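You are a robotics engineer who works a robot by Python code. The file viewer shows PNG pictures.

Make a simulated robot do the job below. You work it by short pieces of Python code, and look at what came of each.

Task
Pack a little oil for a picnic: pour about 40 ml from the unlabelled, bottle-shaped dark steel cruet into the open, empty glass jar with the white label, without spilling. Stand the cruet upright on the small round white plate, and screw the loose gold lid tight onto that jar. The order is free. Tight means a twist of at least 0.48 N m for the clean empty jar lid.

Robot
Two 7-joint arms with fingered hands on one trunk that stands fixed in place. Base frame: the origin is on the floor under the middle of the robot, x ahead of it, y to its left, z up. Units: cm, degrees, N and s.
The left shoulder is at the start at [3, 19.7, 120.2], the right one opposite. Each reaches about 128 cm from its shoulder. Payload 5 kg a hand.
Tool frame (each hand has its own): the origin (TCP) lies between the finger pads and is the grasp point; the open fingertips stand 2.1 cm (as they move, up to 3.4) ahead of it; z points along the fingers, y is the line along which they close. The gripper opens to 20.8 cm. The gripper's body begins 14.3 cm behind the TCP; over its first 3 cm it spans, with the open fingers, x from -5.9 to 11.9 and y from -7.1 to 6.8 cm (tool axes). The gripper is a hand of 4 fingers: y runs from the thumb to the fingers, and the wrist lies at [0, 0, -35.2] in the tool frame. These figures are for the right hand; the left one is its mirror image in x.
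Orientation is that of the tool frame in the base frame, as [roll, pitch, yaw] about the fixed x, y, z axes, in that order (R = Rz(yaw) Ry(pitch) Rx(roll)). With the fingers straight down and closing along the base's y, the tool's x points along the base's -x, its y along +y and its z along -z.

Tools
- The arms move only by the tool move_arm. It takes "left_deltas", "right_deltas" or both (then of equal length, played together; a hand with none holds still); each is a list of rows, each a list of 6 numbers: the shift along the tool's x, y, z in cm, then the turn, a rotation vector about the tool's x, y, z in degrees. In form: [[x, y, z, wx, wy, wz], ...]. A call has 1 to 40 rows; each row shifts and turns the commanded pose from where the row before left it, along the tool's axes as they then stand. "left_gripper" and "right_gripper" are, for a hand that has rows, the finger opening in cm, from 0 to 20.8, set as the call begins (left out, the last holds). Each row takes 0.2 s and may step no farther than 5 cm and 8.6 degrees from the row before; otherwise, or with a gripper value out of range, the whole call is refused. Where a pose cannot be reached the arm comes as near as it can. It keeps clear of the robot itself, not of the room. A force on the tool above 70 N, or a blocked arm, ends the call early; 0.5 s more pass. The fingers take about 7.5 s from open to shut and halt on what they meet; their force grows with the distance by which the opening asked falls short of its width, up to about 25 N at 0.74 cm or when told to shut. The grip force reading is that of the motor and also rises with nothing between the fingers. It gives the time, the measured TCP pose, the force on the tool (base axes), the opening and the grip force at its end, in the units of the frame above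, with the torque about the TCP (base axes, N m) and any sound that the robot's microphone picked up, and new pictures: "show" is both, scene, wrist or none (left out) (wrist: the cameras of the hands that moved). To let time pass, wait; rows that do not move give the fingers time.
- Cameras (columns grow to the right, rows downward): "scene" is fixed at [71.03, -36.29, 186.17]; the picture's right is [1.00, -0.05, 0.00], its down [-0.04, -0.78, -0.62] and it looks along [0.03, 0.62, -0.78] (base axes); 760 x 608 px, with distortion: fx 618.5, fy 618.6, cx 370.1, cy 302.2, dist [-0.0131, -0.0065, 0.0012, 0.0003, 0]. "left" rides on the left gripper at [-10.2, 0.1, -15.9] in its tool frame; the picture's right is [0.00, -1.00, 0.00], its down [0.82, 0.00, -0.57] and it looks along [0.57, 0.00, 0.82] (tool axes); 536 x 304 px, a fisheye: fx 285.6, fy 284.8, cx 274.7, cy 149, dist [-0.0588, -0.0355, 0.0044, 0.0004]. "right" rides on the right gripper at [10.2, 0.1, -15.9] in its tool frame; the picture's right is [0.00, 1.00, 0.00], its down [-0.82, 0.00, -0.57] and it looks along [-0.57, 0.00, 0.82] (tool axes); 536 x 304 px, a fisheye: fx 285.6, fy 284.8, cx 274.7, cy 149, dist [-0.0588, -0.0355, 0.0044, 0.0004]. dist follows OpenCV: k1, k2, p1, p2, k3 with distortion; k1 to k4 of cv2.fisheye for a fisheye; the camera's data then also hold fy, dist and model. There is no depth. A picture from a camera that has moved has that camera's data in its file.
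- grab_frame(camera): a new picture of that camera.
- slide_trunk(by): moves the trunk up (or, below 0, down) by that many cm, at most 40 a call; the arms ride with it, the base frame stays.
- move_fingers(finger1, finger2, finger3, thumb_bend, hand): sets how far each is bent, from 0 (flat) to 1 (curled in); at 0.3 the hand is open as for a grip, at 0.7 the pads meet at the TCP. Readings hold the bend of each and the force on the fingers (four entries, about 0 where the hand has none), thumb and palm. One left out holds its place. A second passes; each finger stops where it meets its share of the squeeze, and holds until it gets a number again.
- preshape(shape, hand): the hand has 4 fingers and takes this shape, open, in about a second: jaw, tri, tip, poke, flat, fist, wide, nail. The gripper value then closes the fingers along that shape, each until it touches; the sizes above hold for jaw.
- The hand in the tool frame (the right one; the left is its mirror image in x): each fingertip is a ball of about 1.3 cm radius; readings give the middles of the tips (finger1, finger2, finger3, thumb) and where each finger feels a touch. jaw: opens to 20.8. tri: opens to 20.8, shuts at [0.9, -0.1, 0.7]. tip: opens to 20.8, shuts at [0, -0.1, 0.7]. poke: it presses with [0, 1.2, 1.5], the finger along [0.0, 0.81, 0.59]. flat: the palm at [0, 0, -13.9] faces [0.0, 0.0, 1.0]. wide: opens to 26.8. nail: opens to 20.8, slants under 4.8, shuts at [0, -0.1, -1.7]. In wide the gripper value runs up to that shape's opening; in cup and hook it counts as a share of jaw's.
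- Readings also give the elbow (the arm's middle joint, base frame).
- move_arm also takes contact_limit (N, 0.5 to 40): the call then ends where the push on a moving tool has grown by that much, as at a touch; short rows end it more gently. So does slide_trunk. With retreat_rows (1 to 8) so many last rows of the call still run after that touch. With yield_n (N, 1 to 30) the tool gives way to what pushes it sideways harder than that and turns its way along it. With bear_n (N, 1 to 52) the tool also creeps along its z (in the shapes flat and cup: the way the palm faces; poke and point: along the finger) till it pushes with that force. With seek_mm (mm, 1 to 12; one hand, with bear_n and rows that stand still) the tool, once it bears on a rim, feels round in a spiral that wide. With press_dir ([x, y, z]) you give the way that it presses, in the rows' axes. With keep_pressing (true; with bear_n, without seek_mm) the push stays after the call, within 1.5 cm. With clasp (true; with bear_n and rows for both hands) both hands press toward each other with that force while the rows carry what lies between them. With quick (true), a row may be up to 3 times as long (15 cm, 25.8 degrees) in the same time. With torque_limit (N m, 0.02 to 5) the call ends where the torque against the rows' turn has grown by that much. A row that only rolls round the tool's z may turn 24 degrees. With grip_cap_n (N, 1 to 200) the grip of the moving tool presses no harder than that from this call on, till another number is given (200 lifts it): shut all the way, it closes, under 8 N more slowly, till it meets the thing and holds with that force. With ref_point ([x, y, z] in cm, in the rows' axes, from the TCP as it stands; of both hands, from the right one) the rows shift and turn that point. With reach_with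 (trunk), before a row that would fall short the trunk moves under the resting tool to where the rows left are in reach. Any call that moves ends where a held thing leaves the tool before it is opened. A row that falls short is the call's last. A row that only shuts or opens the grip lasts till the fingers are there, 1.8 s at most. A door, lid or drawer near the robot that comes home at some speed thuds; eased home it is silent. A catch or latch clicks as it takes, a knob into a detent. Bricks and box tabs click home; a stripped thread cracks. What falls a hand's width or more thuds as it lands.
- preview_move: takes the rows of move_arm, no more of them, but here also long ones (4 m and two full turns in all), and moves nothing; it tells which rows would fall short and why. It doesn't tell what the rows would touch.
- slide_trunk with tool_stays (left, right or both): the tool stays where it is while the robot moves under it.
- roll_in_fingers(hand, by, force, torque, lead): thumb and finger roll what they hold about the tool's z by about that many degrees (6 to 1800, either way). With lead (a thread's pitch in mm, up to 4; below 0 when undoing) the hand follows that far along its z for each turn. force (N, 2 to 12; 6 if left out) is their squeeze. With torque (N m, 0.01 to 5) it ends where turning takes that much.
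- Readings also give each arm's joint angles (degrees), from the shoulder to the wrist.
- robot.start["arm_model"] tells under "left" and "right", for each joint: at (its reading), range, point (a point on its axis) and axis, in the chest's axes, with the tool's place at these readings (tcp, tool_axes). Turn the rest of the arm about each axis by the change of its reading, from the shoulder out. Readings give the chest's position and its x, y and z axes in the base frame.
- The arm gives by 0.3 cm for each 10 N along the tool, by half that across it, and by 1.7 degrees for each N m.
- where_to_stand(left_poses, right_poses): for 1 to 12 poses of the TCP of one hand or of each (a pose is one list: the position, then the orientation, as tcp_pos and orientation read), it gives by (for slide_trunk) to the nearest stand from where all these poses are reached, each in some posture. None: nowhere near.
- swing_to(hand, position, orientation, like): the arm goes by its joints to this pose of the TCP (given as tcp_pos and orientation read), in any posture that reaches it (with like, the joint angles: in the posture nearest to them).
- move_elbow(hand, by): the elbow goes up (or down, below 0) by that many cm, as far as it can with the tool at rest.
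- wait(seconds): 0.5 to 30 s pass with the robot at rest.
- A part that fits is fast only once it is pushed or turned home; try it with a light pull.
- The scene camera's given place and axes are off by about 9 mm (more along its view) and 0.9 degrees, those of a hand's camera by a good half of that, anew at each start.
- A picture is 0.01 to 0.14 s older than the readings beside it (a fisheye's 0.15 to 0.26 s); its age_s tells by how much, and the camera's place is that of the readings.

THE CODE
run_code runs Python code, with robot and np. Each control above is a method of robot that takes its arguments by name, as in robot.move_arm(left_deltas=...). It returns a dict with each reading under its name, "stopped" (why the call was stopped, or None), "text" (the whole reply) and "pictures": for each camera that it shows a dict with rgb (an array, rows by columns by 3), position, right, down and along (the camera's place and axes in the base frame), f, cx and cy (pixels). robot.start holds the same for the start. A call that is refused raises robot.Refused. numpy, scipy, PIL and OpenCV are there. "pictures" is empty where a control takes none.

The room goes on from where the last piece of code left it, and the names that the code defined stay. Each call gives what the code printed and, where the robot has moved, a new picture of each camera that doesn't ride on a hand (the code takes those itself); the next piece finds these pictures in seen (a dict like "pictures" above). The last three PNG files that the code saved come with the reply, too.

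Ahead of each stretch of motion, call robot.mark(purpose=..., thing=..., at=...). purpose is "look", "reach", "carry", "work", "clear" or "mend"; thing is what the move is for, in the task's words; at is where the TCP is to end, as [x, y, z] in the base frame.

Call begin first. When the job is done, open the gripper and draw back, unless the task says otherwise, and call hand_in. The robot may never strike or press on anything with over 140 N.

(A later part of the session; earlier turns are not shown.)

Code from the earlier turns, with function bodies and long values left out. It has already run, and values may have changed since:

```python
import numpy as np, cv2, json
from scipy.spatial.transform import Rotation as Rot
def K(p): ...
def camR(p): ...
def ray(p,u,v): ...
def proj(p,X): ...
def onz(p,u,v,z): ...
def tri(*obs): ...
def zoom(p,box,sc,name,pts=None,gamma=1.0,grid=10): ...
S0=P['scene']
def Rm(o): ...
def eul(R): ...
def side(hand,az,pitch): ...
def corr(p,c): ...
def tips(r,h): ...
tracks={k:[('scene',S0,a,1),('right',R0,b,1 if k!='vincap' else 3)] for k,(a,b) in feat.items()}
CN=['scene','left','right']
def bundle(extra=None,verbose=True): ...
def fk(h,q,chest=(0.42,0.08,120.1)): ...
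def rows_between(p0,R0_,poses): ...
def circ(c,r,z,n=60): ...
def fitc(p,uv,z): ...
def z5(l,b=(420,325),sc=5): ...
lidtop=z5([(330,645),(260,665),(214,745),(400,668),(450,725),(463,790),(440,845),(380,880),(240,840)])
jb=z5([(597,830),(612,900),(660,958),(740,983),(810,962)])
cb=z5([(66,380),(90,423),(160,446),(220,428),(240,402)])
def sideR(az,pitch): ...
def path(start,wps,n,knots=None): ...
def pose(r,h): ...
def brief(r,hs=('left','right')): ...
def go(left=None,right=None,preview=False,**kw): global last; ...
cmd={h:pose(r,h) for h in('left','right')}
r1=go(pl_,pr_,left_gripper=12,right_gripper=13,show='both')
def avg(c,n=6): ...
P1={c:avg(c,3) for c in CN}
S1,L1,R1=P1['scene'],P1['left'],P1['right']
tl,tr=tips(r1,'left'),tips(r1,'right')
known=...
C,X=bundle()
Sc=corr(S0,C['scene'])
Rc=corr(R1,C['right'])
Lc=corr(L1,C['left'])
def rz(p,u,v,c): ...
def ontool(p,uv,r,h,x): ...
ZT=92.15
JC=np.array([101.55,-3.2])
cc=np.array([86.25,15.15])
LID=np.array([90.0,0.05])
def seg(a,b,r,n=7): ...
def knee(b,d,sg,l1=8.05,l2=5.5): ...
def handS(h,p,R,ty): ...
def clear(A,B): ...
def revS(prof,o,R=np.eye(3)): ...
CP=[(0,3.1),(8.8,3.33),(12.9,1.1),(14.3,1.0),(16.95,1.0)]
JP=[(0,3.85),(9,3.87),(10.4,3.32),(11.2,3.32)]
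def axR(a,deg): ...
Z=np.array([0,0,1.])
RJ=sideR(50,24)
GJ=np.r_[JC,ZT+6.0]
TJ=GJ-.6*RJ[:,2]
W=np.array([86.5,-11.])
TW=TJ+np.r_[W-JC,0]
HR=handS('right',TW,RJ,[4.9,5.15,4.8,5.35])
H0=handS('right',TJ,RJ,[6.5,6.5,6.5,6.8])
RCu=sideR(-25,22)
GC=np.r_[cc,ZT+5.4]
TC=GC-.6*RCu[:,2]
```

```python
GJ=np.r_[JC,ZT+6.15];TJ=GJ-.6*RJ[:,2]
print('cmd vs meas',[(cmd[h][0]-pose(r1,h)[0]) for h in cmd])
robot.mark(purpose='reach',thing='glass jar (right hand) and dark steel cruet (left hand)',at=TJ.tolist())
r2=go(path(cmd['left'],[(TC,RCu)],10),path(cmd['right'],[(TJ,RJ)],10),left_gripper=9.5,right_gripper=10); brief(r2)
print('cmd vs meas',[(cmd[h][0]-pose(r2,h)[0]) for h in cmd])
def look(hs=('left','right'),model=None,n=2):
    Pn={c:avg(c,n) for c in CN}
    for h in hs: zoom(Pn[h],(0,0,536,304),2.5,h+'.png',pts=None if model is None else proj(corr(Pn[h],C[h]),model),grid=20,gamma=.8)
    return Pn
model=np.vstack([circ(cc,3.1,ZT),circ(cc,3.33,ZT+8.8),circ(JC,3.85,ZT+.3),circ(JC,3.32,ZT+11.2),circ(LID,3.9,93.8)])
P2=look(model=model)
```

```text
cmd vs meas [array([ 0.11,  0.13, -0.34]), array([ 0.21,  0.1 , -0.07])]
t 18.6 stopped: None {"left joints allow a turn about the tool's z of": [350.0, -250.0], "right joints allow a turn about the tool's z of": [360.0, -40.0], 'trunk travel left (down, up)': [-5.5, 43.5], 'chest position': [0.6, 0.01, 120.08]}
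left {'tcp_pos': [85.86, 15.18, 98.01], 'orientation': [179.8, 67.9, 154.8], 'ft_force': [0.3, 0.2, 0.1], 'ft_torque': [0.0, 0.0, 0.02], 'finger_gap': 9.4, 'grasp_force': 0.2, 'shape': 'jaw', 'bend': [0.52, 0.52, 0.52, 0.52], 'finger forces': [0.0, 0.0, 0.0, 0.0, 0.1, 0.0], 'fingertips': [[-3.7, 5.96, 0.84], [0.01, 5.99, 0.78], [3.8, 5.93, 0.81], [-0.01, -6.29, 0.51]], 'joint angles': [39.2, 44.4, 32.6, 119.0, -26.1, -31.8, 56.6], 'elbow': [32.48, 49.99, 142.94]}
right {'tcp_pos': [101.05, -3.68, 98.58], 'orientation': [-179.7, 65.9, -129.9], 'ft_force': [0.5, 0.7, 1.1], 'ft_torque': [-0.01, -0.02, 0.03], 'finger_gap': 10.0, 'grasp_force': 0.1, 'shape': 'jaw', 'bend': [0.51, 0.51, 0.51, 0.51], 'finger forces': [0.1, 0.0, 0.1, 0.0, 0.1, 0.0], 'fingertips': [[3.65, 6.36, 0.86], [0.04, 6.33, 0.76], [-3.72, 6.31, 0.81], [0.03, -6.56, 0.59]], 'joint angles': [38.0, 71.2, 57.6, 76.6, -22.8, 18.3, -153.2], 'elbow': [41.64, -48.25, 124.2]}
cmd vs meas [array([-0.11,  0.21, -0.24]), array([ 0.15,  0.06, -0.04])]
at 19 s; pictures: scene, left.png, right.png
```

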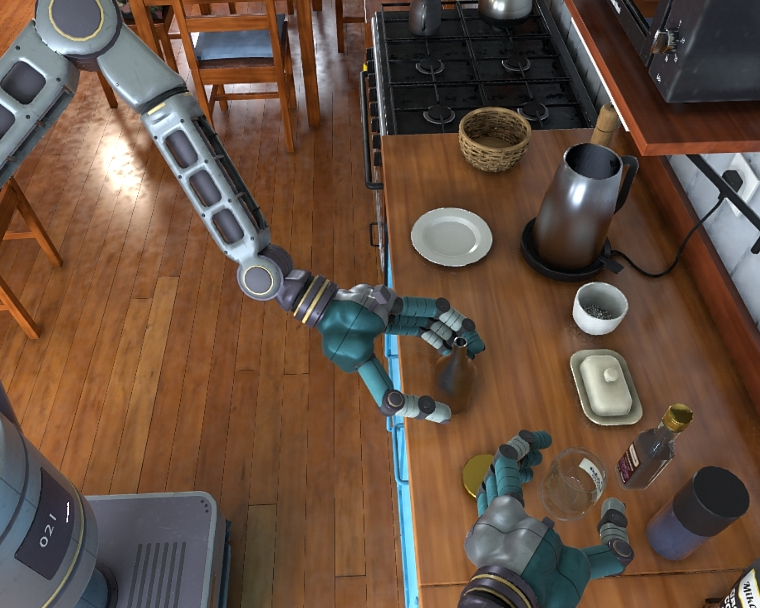

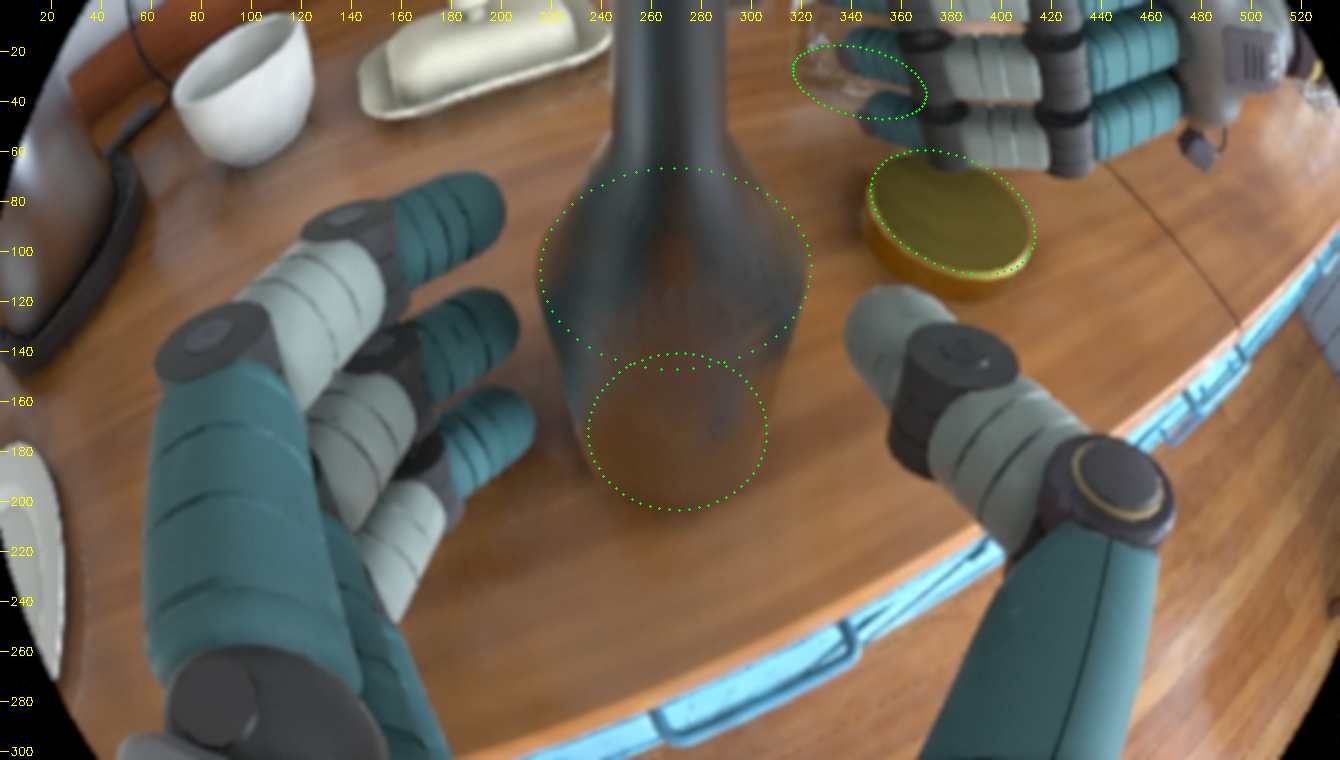

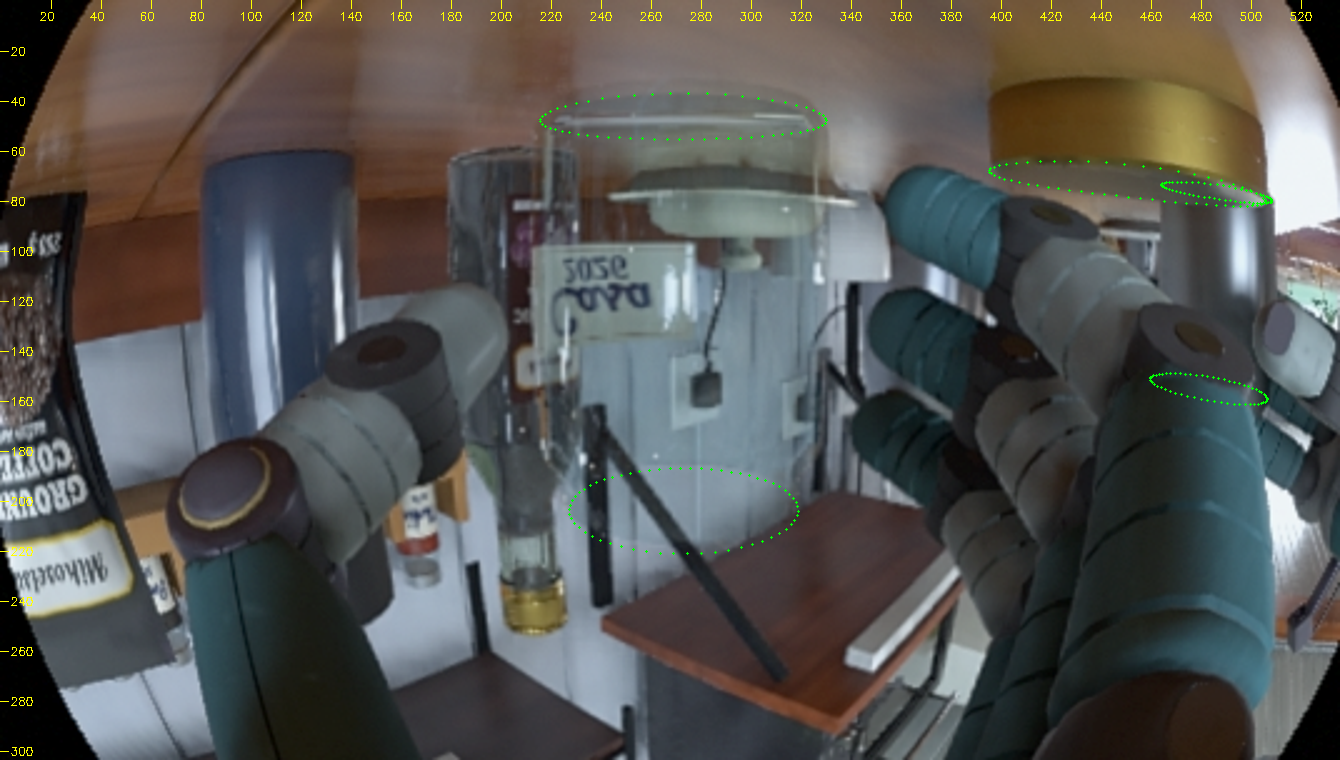

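```python
def hold(h,n): return [cmd[h]]*n
lp=(cmd['left'][0]+np.array([-.08,.12,-.27]),cmd['left'][1]); rp=(cmd['right'][0]+np.array([.1,.15,0]),cmd['right'][1])
r3=go([lp]*8,[rp]*8,left_gripper=0,right_gripper=0); brief(r3)
P3=look(model=model)
```

```text
t 21.3 stopped: None {"left joints allow a turn about the tool's z of": [350.0, -250.0], "right joints allow a turn about the tool's z of": [360.0, -40.0], 'trunk travel left (down, up)': [-5.5, 43.5], 'chest position': [0.65, 0.02, 120.07]}
left {'tcp_pos': [85.51, 15.36, 97.54], 'orientation': [179.9, 67.8, 154.7], 'ft_force': [-0.6, -1.0, 0.2], 'mean force': [0.34, 0.35, -0.01], 'ft_torque': [0.02, 0.0, 0.01], 'finger_gap': 5.82, 'grasp_force': 25.6, 'shape': 'jaw', 'bend': [0.59, 0.59, 0.6, 0.58], 'finger forces': [7.8, 7.1, 6.5, 0.1, 22.4, 0.0], 'fingertips': [[-3.75, 4.03, 0.75], [0.02, 4.19, 0.83], [3.69, 4.03, 0.83], [0.07, -4.49, 0.46]], 'touch': [[-3.57, 3.08, 0.53], [0.03, 3.25, 0.77], [3.5, 2.99, 1.17], [-0.08, -3.32, 0.68]], 'joint angles': [39.4, 44.5, 32.5, 119.1, -26.3, -31.9, 56.5], 'elbow': [32.42, 50.68, 142.65]}
right {'tcp_pos': [101.03, -3.44, 98.53], 'orientation': [-179.9, 65.9, -129.9], 'ft_force': [1.1, -0.4, 0.6], 'mean force': [0.23, -0.06, 0.21], 'ft_torque': [-0.06, 0.04, 0.02], 'finger_gap': 6.91, 'grasp_force': 25.4, 'shape': 'jaw', 'bend': [0.58, 0.57, 0.58, 0.56], 'finger forces': [7.9, 8.1, 7.5, 0.1, 25.0, 0.0], 'fingertips': [[3.65, 4.56, 0.82], [-0.01, 4.53, 0.79], [-3.68, 4.42, 0.83], [0.0, -5.21, 0.58]], 'touch': [[3.58, 3.52, 1.03], [-0.05, 3.61, 0.77], [-3.24, 3.49, 0.48], [0.04, -4.04, 0.51]], 'joint angles': [37.7, 71.2, 57.4, 76.5, -22.8, 18.3, -153.0], 'elbow': [41.4, -47.92, 123.58]}
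at 21 s; pictures: scene, left.png, right.png
```

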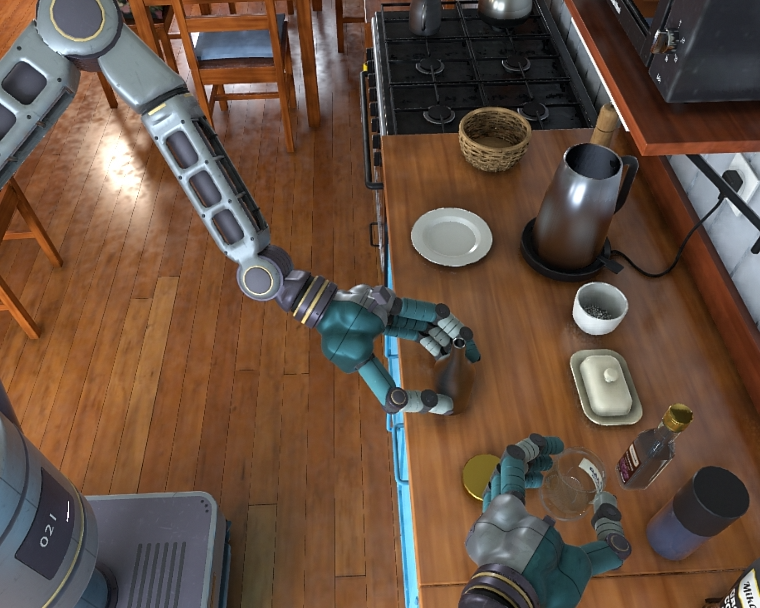

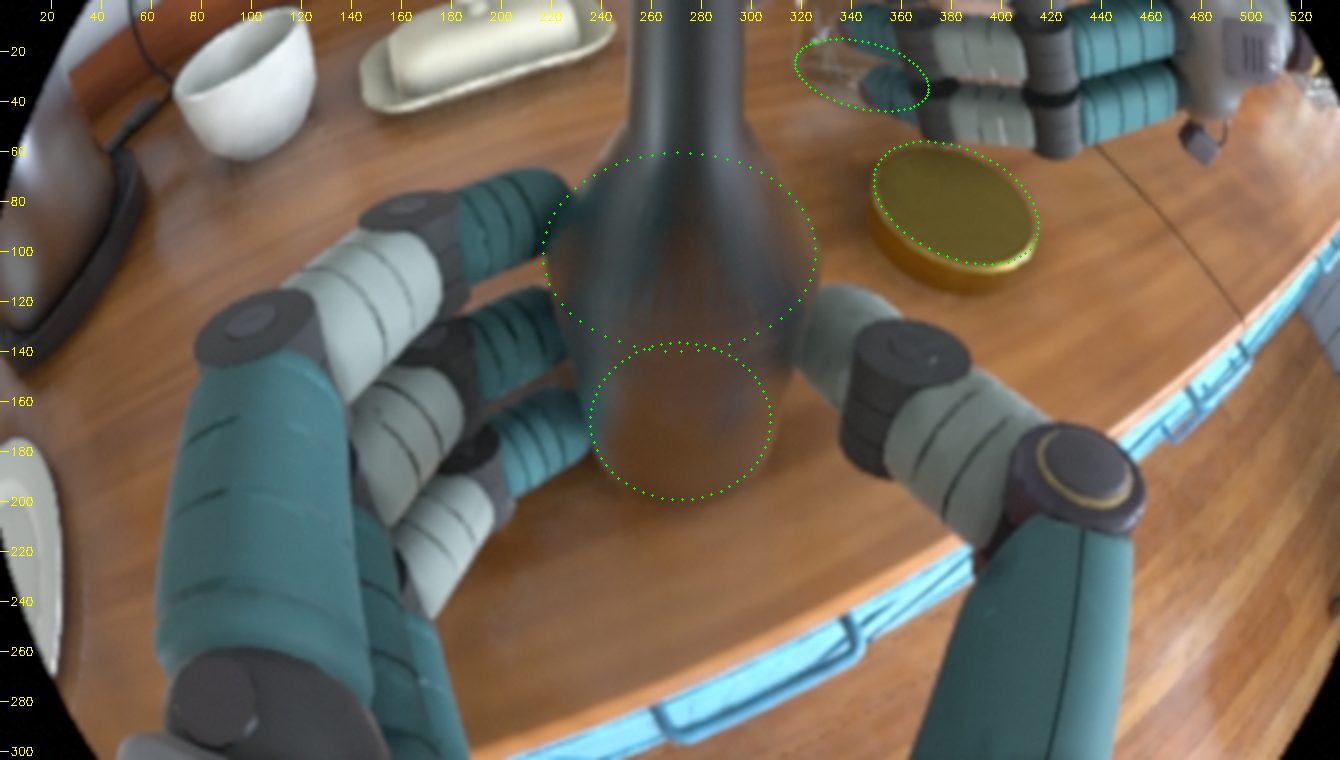

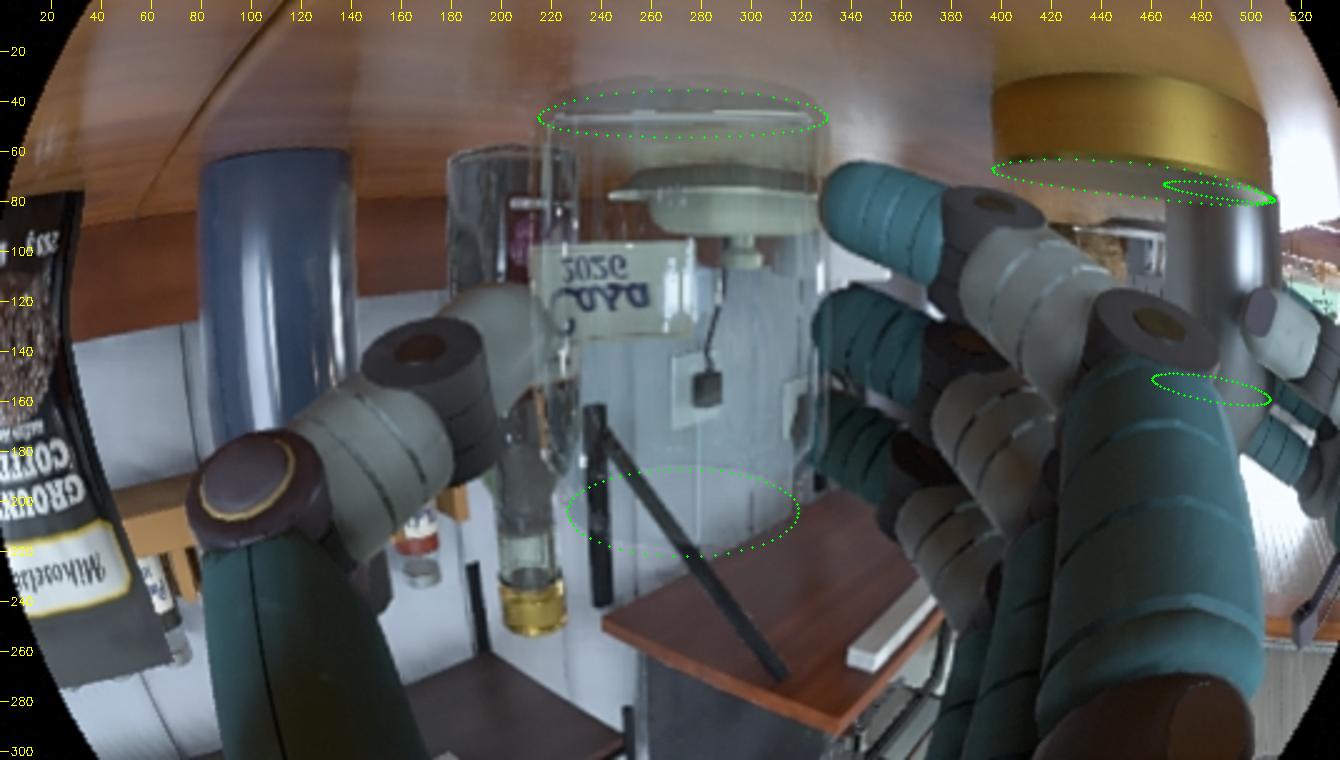

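```python
pL,RL=pose(r3,'left');pR,RR=pose(r3,'right')
cr_base_t=RL.T@(np.r_[cc,ZT]-pL); cr_R_t=RL.T.copy()
jar_base_t=RR.T@(np.r_[JC,ZT]-pR); jar_R_t=RR.T.copy()
jar_home_cmd=cmd['right']; jar_home_meas=(pR,RR)
hs=np.arange(.3,16.95,.05);rin=np.interp(hs,*zip(*CP))-.17
def held(th,head=0):
    t=np.radians(th);zl=16.95*np.cos(t)-.83*np.sin(t)
    if th>90: zl=(hs*np.cos(t)-rin*np.sin(t))[hs>9].max()
    u=np.clip((zl+head-hs*np.cos(t))/np.sin(t)/rin,-1,1);return float((rin**2*(np.pi/2+np.arcsin(u)+u*np.sqrt(1-u*u))).sum()*.05)
print([(t,round(held(t))) for t in (10,30,40,50,55,60,65,70,75,78,80,82,84,86,88,90,95,100,105)])
AZ=-35;hz=np.array([np.cos(np.radians(AZ)),np.sin(np.radians(AZ)),0]);pd=np.cross(hz,Z)
mouth_t=cr_base_t+cr_R_t@Z*16.95
def pourpose(th,off=np.zeros(3)):
    Q=axR(hz,th)@axR(Z,AZ+25-30*min(1,th/80)); R=Q@cr_R_t.T
    m=np.r_[W,ZT+np.interp(th,[0,45,60,70,85,100],[21,17.3,15.2,14.3,13.4,13.1])]-pd*np.interp(th,[0,45,60,70],[16,3.5,1.2,.8])+off
    return m-R@mouth_t,R
def cruetS(p,R): return revS(CP,p+R@cr_base_t,R@cr_R_t)
def jarS(p,R): return revS(JP,p+R@jar_base_t,R@jar_R_t)
d=np.r_[W-JC,0];p0,R0r=cmd['right']
pr_=path(cmd['right'],[(p0+2.5*Z+.04*d,R0r),(p0+3.5*Z+.5*d,R0r),(p0+2.3*Z+.97*d,R0r),(p0+d+.5*Z,R0r)],20,knots=[0,.2,.5,.8,1])
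q0,Q0=cmd['left']
pl_=path(cmd['left'],[(q0+3.5*Z,Q0),pourpose(45)],20,knots=[0,.25,1])
lidS=revS([(0,3.9),(1.65,3.9)],np.r_[LID,ZT])
for (a,A),(b,B) in list(zip(pl_,pr_))[1::2]+[(pourpose(t),(p0+d,R0r)) for t in (55,65,75,85,95,105)]:
    LL=np.vstack([handS('left',a,A,[4.03,4.2,4.03,4.5]),cruetS(a,A)]);HH=handS('right',b,B,[4.56,4.53,4.42,5.2]);JJ=jarS(b,B)
    print(a,'hand',round(clear(LL,HH),1),'jar',round(clear(LL,JJ),1),'lid',round(clear(LL,lidS),1),round(clear(np.vstack([HH,JJ]),lidS),1),'table',round((LL[:,2]-LL[:,3]).min()-ZT,1))
go(pl_+[pourpose(t) for t in (55,65,75,85,95,105)],pr_+[(p0+d,R0r)]*6,preview=True)
```

```text
[(10, 317), (30, 316), (40, 316), (50, 315), (55, 315), (60, 314), (65, 313), (70, 303), (75, 278), (78, 251), (80, 228), (82, 203), (84, 177), (86, 150), (88, 124), (90, 98), (95, 55), (100, 27), (105, 14)]
[85.67 15.51 98.34] hand 13.1 jar 16.9 lid 8.2 1.7 table 0.8
[85.67 15.51 99.81] hand 13.0 jar 16.9 lid 8.7 2.7 table 2.3
[ 85.67  15.51 100.98] hand 13.0 jar 16.7 lid 8.9 3.2 table 3.4
[ 85.86  15.04 101.11] hand 12.8 jar 15.6 lid 8.8 2.5 table 3.2
[ 86.57  13.37 101.21] hand 11.3 jar 13.6 lid 7.7 2.0 table 3.1
[ 87.73  10.62 101.28] hand 9.5 jar 11.4 lid 5.5 2.1 table 3.0
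[ 89.17   7.2  101.32] hand 8.0 jar 9.2 lid 2.9 3.4 table 2.9
[ 90.65   3.71 101.34] hand 5.6 jar 6.1 lid 1.4 3.7 table 3.0
[ 91.88   0.79 101.35] hand 4.4 jar 3.9 lid 1.5 3.8 table 3.1
[ 92.61  -0.94 101.35] hand 3.2 jar 2.6 lid 1.5 3.8 table 3.1
[ 92.49  -1.13 101.54] hand 3.5 jar 1.8 lid 2.1 3.8 table 3.6
[ 92.52  -1.1  102.2 ] hand 3.4 jar 1.1 lid 3.3 3.8 table 4.5
[ 92.8   -0.73 103.4 ] hand 3.5 jar 1.0 lid 4.6 3.8 table 5.6
[ 92.99  -0.48 104.82] hand 3.4 jar 0.9 lid 5.8 3.8 table 7.0
[ 92.96  -0.52 106.63] hand 2.9 jar 1.2 lid 7.4 3.8 table 8.8
[ 92.73  -0.84 108.51] hand 1.8 jar 1.5 lid 9.2 3.8 table 10.4
left_deltas max step 1.93 10.68
right_deltas max step 2.28 0.0
every row is in reach
left fingertips at the last pose, as now bent (base frame): [[93.9, -6.2, 110.3], [94.7, -3.0, 111.9], [95.4, 0.4, 113.3], [92.0, 1.1, 104.8]]
right fingertips at the last pose, as now bent (base frame): [[82.1, -9.0, 94.9], [83.0, -7.7, 98.3], [84.2, -6.7, 101.6], [90.4, -14.2, 98.3]]
at 21 s; pictures: scene
```

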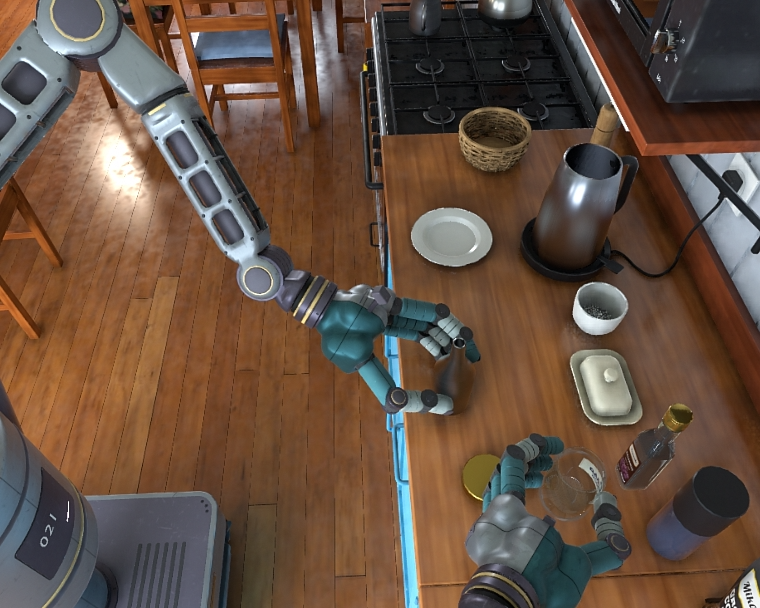

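```python
OFF=np.array([0,0,.9])
pr_=path(cmd['right'],[(p0+2.5*Z+.04*d,R0r),(p0+3.5*Z+.5*d,R0r),(p0+2.3*Z+.97*d,R0r),(p0+d+.7*Z,R0r)],20,knots=[0,.2,.5,.8,1])
pl_=path(cmd['left'],[(q0+3.5*Z+[.3,-.7,0],Q0),pourpose(38,OFF)],20,knots=[0,.22,1])
robot.mark(purpose='carry',thing='glass jar to a free spot in reach, cruet beside it',at=pr_[-1][0].tolist())
r4=go(pl_,pr_); brief(r4)
print('cmd vs meas',[(cmd[h][0]-pose(r4,h)[0]) for h in cmd])
def heldmodel(r):
    a,A=pose(r,'left');b,B=pose(r,'right')
    c=np.vstack([circ((0,0),3.1,0),circ((0,0),3.33,8.8),circ((0,0),1.1,12.9,20),circ((0,0),1.0,16.95,20)])@(A@cr_R_t).T+a+A@cr_base_t
    j=np.vstack([circ((0,0),3.85,0),circ((0,0),3.32,11.2)])@(B@jar_R_t).T+b+B@jar_base_t
    return np.vstack([c,j])
WL=[]
def weigh(sec,tag):
    r=robot.wait(seconds=sec);WL.append((tag,sec,r['left_mean force'],r['right_mean force']));print(WL[-1]);return r
r4=weigh(30,'tare')
P4=look(model=heldmodel(r4))
```

```text
t 26.3 stopped: None {"left joints allow a turn about the tool's z of": [320.0, -290.0], "right joints allow a turn about the tool's z of": [360.0, -60.0], 'trunk travel left (down, up)': [-5.5, 43.5], 'chest position': [0.61, -0.1, 120.12]}
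left {'tcp_pos': [93.24, -0.58, 101.85], 'orientation': [126.4, 42.3, 84.8], 'ft_force': [-0.1, 0.1, -3.5], 'ft_torque': [-0.01, 0.02, -0.01], 'finger_gap': 5.82, 'grasp_force': 25.0, 'shape': 'jaw', 'bend': [0.59, 0.59, 0.6, 0.58], 'finger forces': [7.6, 7.0, 6.2, 0.1, 23.6, 0.1], 'fingertips': [[-3.69, 3.99, 0.81], [0.02, 4.19, 0.83], [3.7, 3.97, 0.82], [0.07, -4.49, 0.46]], 'touch': [[-3.62, 3.1, 0.47], [-0.01, 3.07, 0.67], [3.55, 2.98, 1.12], [-0.09, -3.33, 0.66]], 'joint angles': [10.9, 44.5, 17.2, 105.1, -24.2, -21.5, 29.0], 'elbow': [39.15, 35.74, 147.63]}
right {'tcp_pos': [86.13, -11.3, 99.2], 'orientation': [180.0, 65.9, -130.0], 'ft_force': [-0.1, 0.9, -2.7], 'ft_torque': [-0.01, 0.0, 0.02], 'finger_gap': 6.9, 'grasp_force': 24.6, 'shape': 'jaw', 'bend': [0.58, 0.57, 0.58, 0.56], 'finger forces': [7.6, 8.2, 7.4, 0.0, 24.1, 0.1], 'fingertips': [[3.69, 4.48, 0.86], [-0.01, 4.53, 0.79], [-3.68, 4.42, 0.83], [0.0, -5.21, 0.58]], 'touch': [[3.56, 3.43, 1.08], [-0.01, 3.6, 0.83], [-3.19, 3.49, 0.56], [0.04, -3.98, 0.52]], 'joint angles': [57.6, 62.6, 62.6, 102.8, -25.0, 11.5, -152.6], 'elbow': [29.57, -59.23, 127.19]}
cmd vs meas [array([-0.13,  0.35,  0.01]), array([0.12, 0.03, 0.04])]
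('tare', 30, [0.0, 0.01, -3.28], [0.0, 0.03, -2.16])
at 56 s; pictures: scene, left.png, right.png
```

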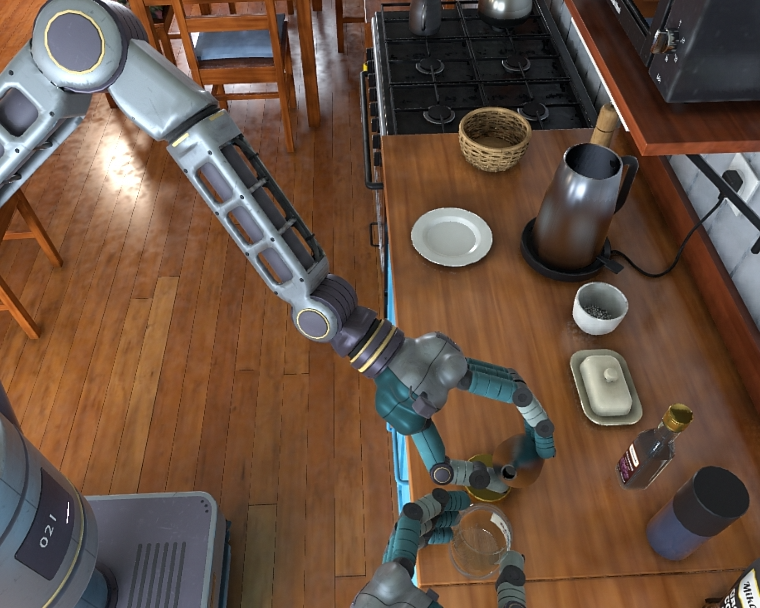

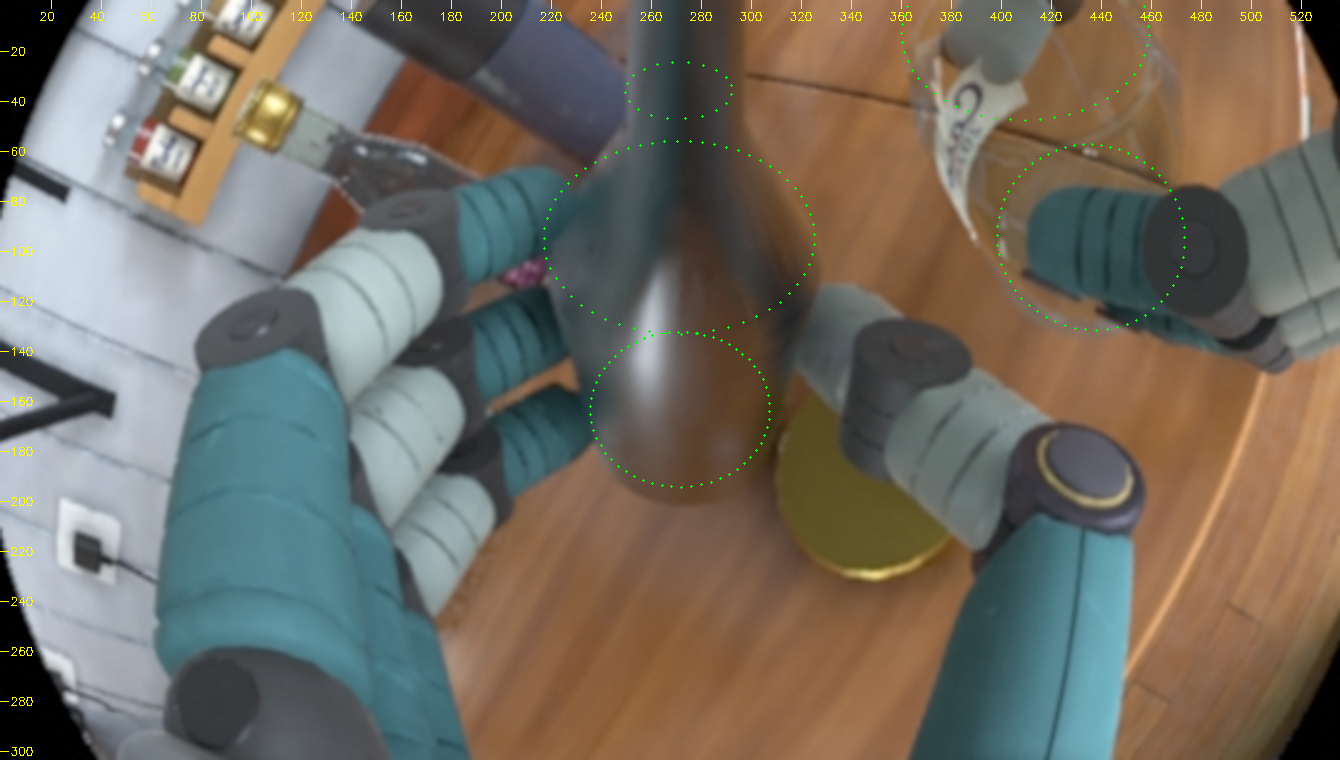

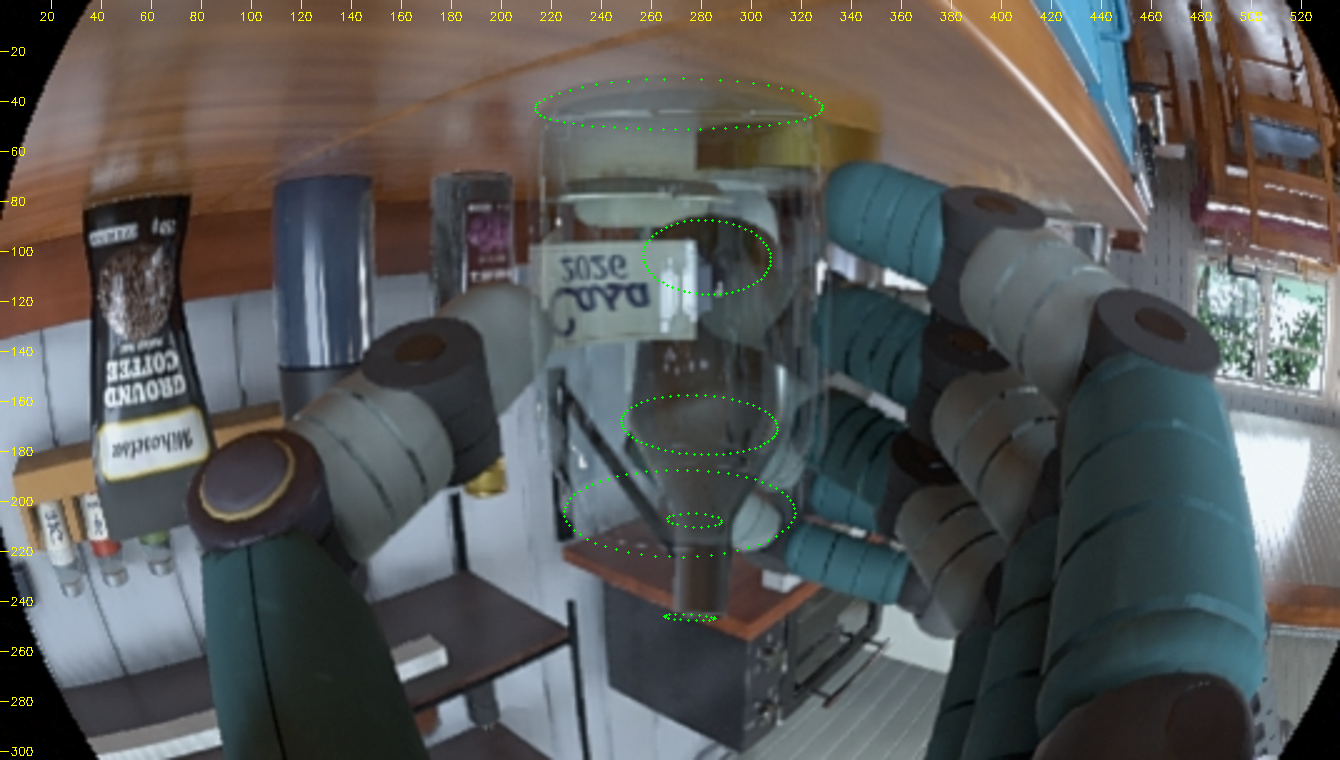

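```python
r4=weigh(30,'tare');brief(r4)
P4={c:avg(c,3) for c in CN}
zoom(P4['scene'],(420,420,570,590),6,'a.png',pts=proj(Sc,heldmodel(r4)),gamma=.8)
zoom(P4['right'],(200,170,350,270),8,'b.png',pts=proj(corr(P4['right'],C['right']),heldmodel(r4)),gamma=.7)
zoom(P4['right'],(200,20,350,100),9,'c.png',gamma=.8)
```

```text
('tare', 30, [0.0, 0.0, -3.26], [0.0, -0.01, -2.21])
t 86.3 stopped: None {'trunk travel left (down, up)': [-5.5, 43.5], 'chest position': [0.61, -0.09, 120.12]}
left {'tcp_pos': [93.23, -0.56, 101.86], 'orientation': [126.5, 42.2, 84.6], 'ft_force': [0.4, -0.8, -2.6], 'mean force': [0.0, 0.0, -3.26], 'ft_torque': [-0.01, 0.02, 0.01], 'finger_gap': 5.81, 'grasp_force': 25.1, 'shape': 'jaw', 'bend': [0.59, 0.59, 0.6, 0.58], 'finger forces': [6.2, 7.4, 8.4, 0.0, 24.6, 0.0], 'fingertips': [[-3.7, 4.13, 0.82], [0.02, 4.19, 0.83], [3.67, 3.91, 0.77], [0.07, -4.49, 0.46]], 'touch': [[-3.63, 3.12, 0.48], [0.06, 3.11, 0.72], [3.5, 2.98, 1.21], [-0.13, -3.28, 0.65]], 'joint angles': [10.9, 44.5, 17.2, 105.1, -24.3, -21.5, 29.0], 'elbow': [39.15, 35.74, 147.63]}
right {'tcp_pos': [86.15, -11.28, 99.22], 'orientation': [180.0, 65.9, -130.0], 'ft_force': [0.0, 0.1, -3.1], 'mean force': [0.0, -0.01, -2.21], 'ft_torque': [0.03, 0.03, 0.01], 'finger_gap': 6.96, 'grasp_force': 24.9, 'shape': 'jaw', 'bend': [0.58, 0.57, 0.58, 0.56], 'finger forces': [8.5, 9.5, 7.0, 0.1, 26.2, 0.1], 'fingertips': [[3.69, 4.5, 0.74], [-0.01, 4.53, 0.79], [-3.68, 4.42, 0.83], [0.0, -5.21, 0.58]], 'touch': [[3.56, 3.46, 0.93], [-0.03, 3.61, 0.81], [-3.14, 3.51, 0.44], [0.01, -4.01, 0.55]], 'joint angles': [57.5, 62.6, 62.6, 102.7, -24.9, 11.5, -152.6], 'elbow': [29.57, -59.23, 127.19]}
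at 86 s; pictures: scene, a.png, b.png, c.png
```

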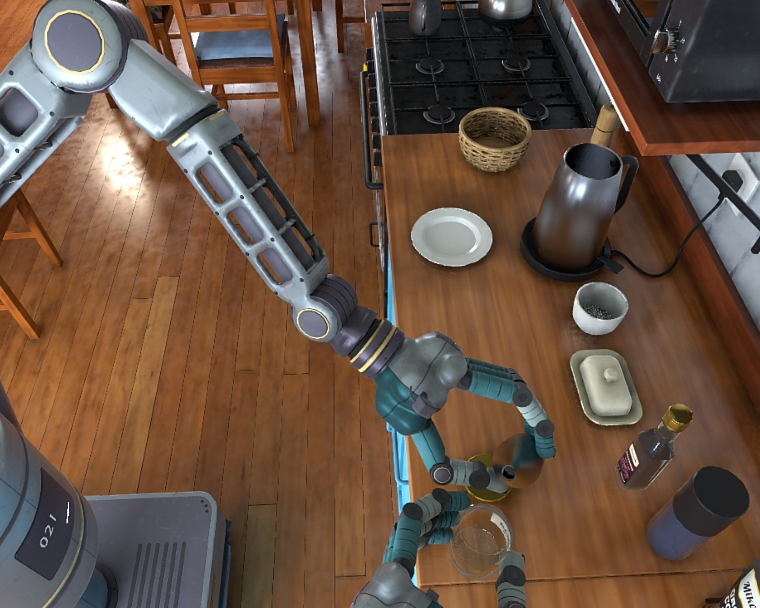

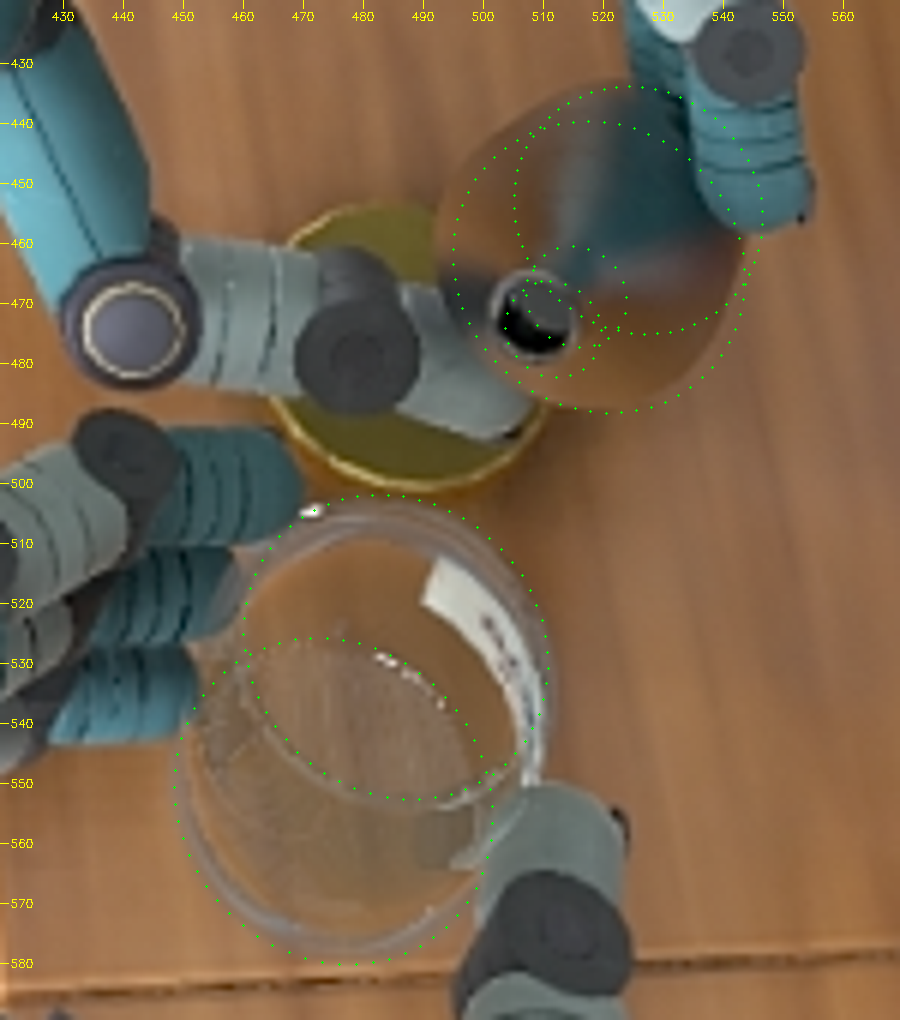

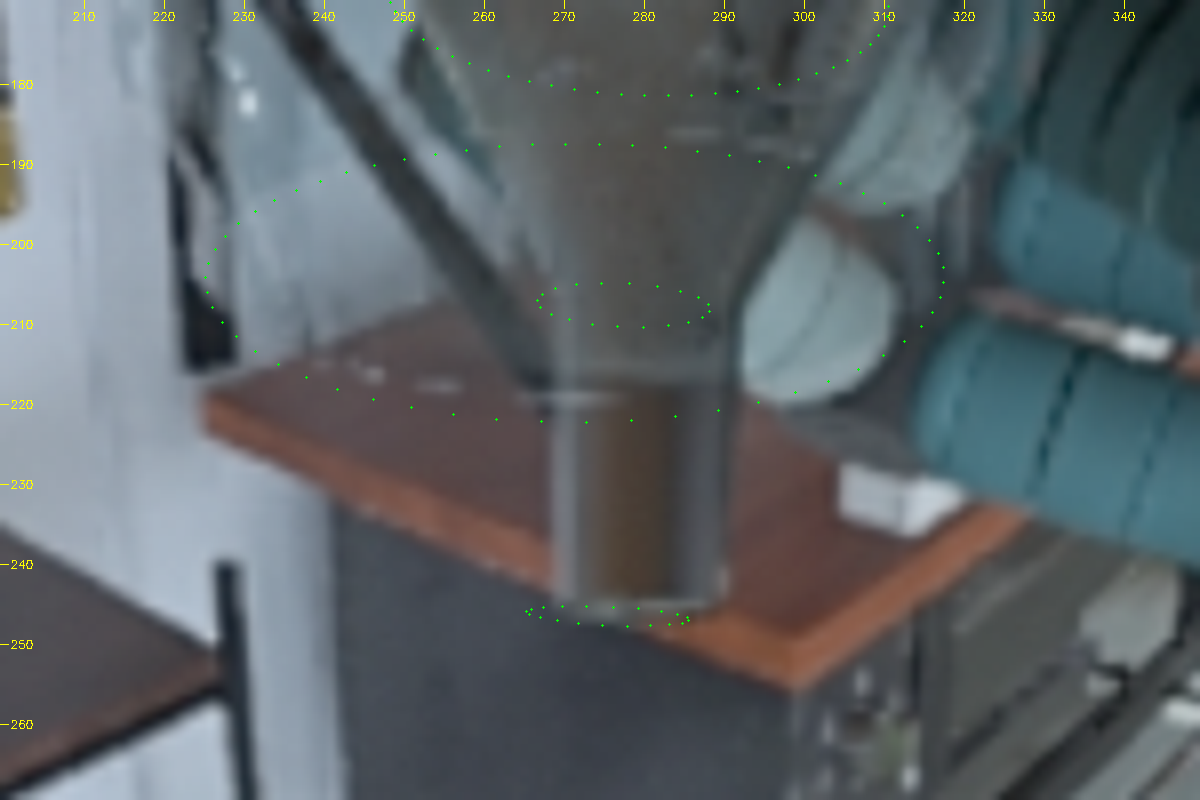

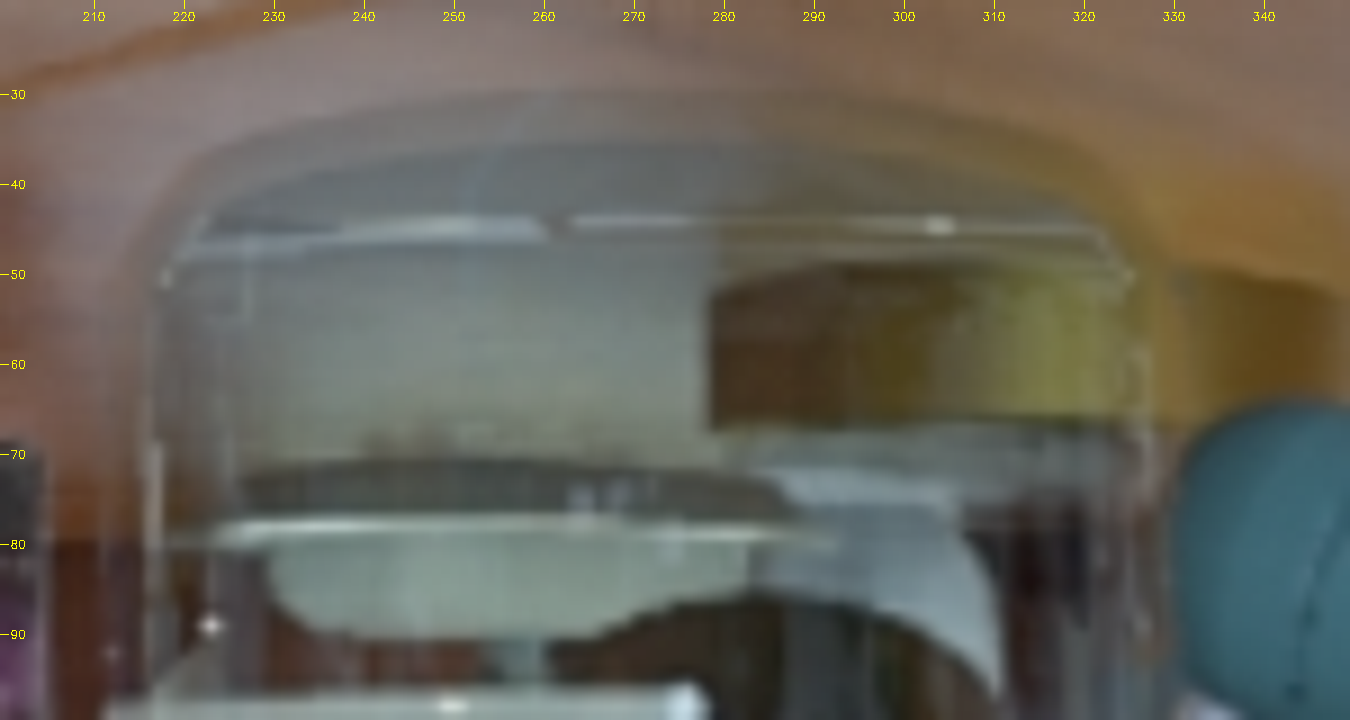

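```python
M,e=tri((Sc,508.3,472),(corr(P4['right'],C['right']),279.5,245.6));a,A=pose(r4,'left')
print(M,e,a+A@mouth_t,A.T@(M-a),mouth_t)
mt=A.T@(M-a); cr_base_t=cr_base_t+0.7*(mt-mouth_t); mouth_t=mt
b,B=pose(r4,'right');print('jar',b+B@jar_base_t)
OFF=np.array([-.1,.15,.8])
robot.mark(purpose='work',thing='pour about 40 ml of oil from the cruet into the jar',at=pourpose(82,OFF)[0].tolist())
t=np.arange(1,15)/14;ths=38+(65-38)*(0.25*t+0.75*(3*t**2-2*t**3))
r5=go([pourpose(x,OFF) for x in ths]);TH=65;brief(r5,('left',))
print('cmd vs meas',[(cmd[h][0]-pose(r5,h)[0]) for h in cmd])
P5=look(model=None)
zoom(P5['scene'],(420,420,570,590),6,'a.png',pts=proj(Sc,heldmodel(r5)),gamma=.8)
```

```text
[ 89.44  -6.53 110.86] [0.06, 0.06] [ 89.75  -6.87 110.94] [-10.71   0.05  -4.03] [-10.99   0.13  -3.67]
jar [ 86.67 -11.04  92.84]
t 90.3 stopped: None {"left joints allow a turn about the tool's z of": [300.0, -310.0], 'trunk travel left (down, up)': [-5.5, 43.5], 'chest position': [0.6, -0.14, 120.12]}
left {'tcp_pos': [92.73, -1.51, 103.07], 'orientation': [121.7, 14.1, 75.9], 'ft_force': [-0.4, -0.2, -3.1], 'ft_torque': [0.01, -0.02, -0.03], 'finger_gap': 5.78, 'grasp_force': 24.5, 'shape': 'jaw', 'bend': [0.59, 0.59, 0.6, 0.58], 'finger forces': [6.8, 7.1, 7.3, 0.0, 24.7, 0.1], 'fingertips': [[-3.8, 3.99, 0.87], [0.02, 4.19, 0.83], [3.67, 3.91, 0.77], [0.07, -4.49, 0.46]], 'touch': [[-3.64, 3.1, 0.5], [0.01, 3.13, 0.69], [3.42, 3.03, 1.22], [-0.1, -3.26, 0.59]], 'joint angles': [-14.4, 41.5, -7.7, 106.7, -10.5, -22.5, 6.6], 'elbow': [37.16, 23.42, 154.1]}
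cmd vs meas [array([-0.03,  0.18, -0.12]), array([0.16, 0.  , 0.  ])]
at 90 s; pictures: scene, left.png, right.png, a.png
```

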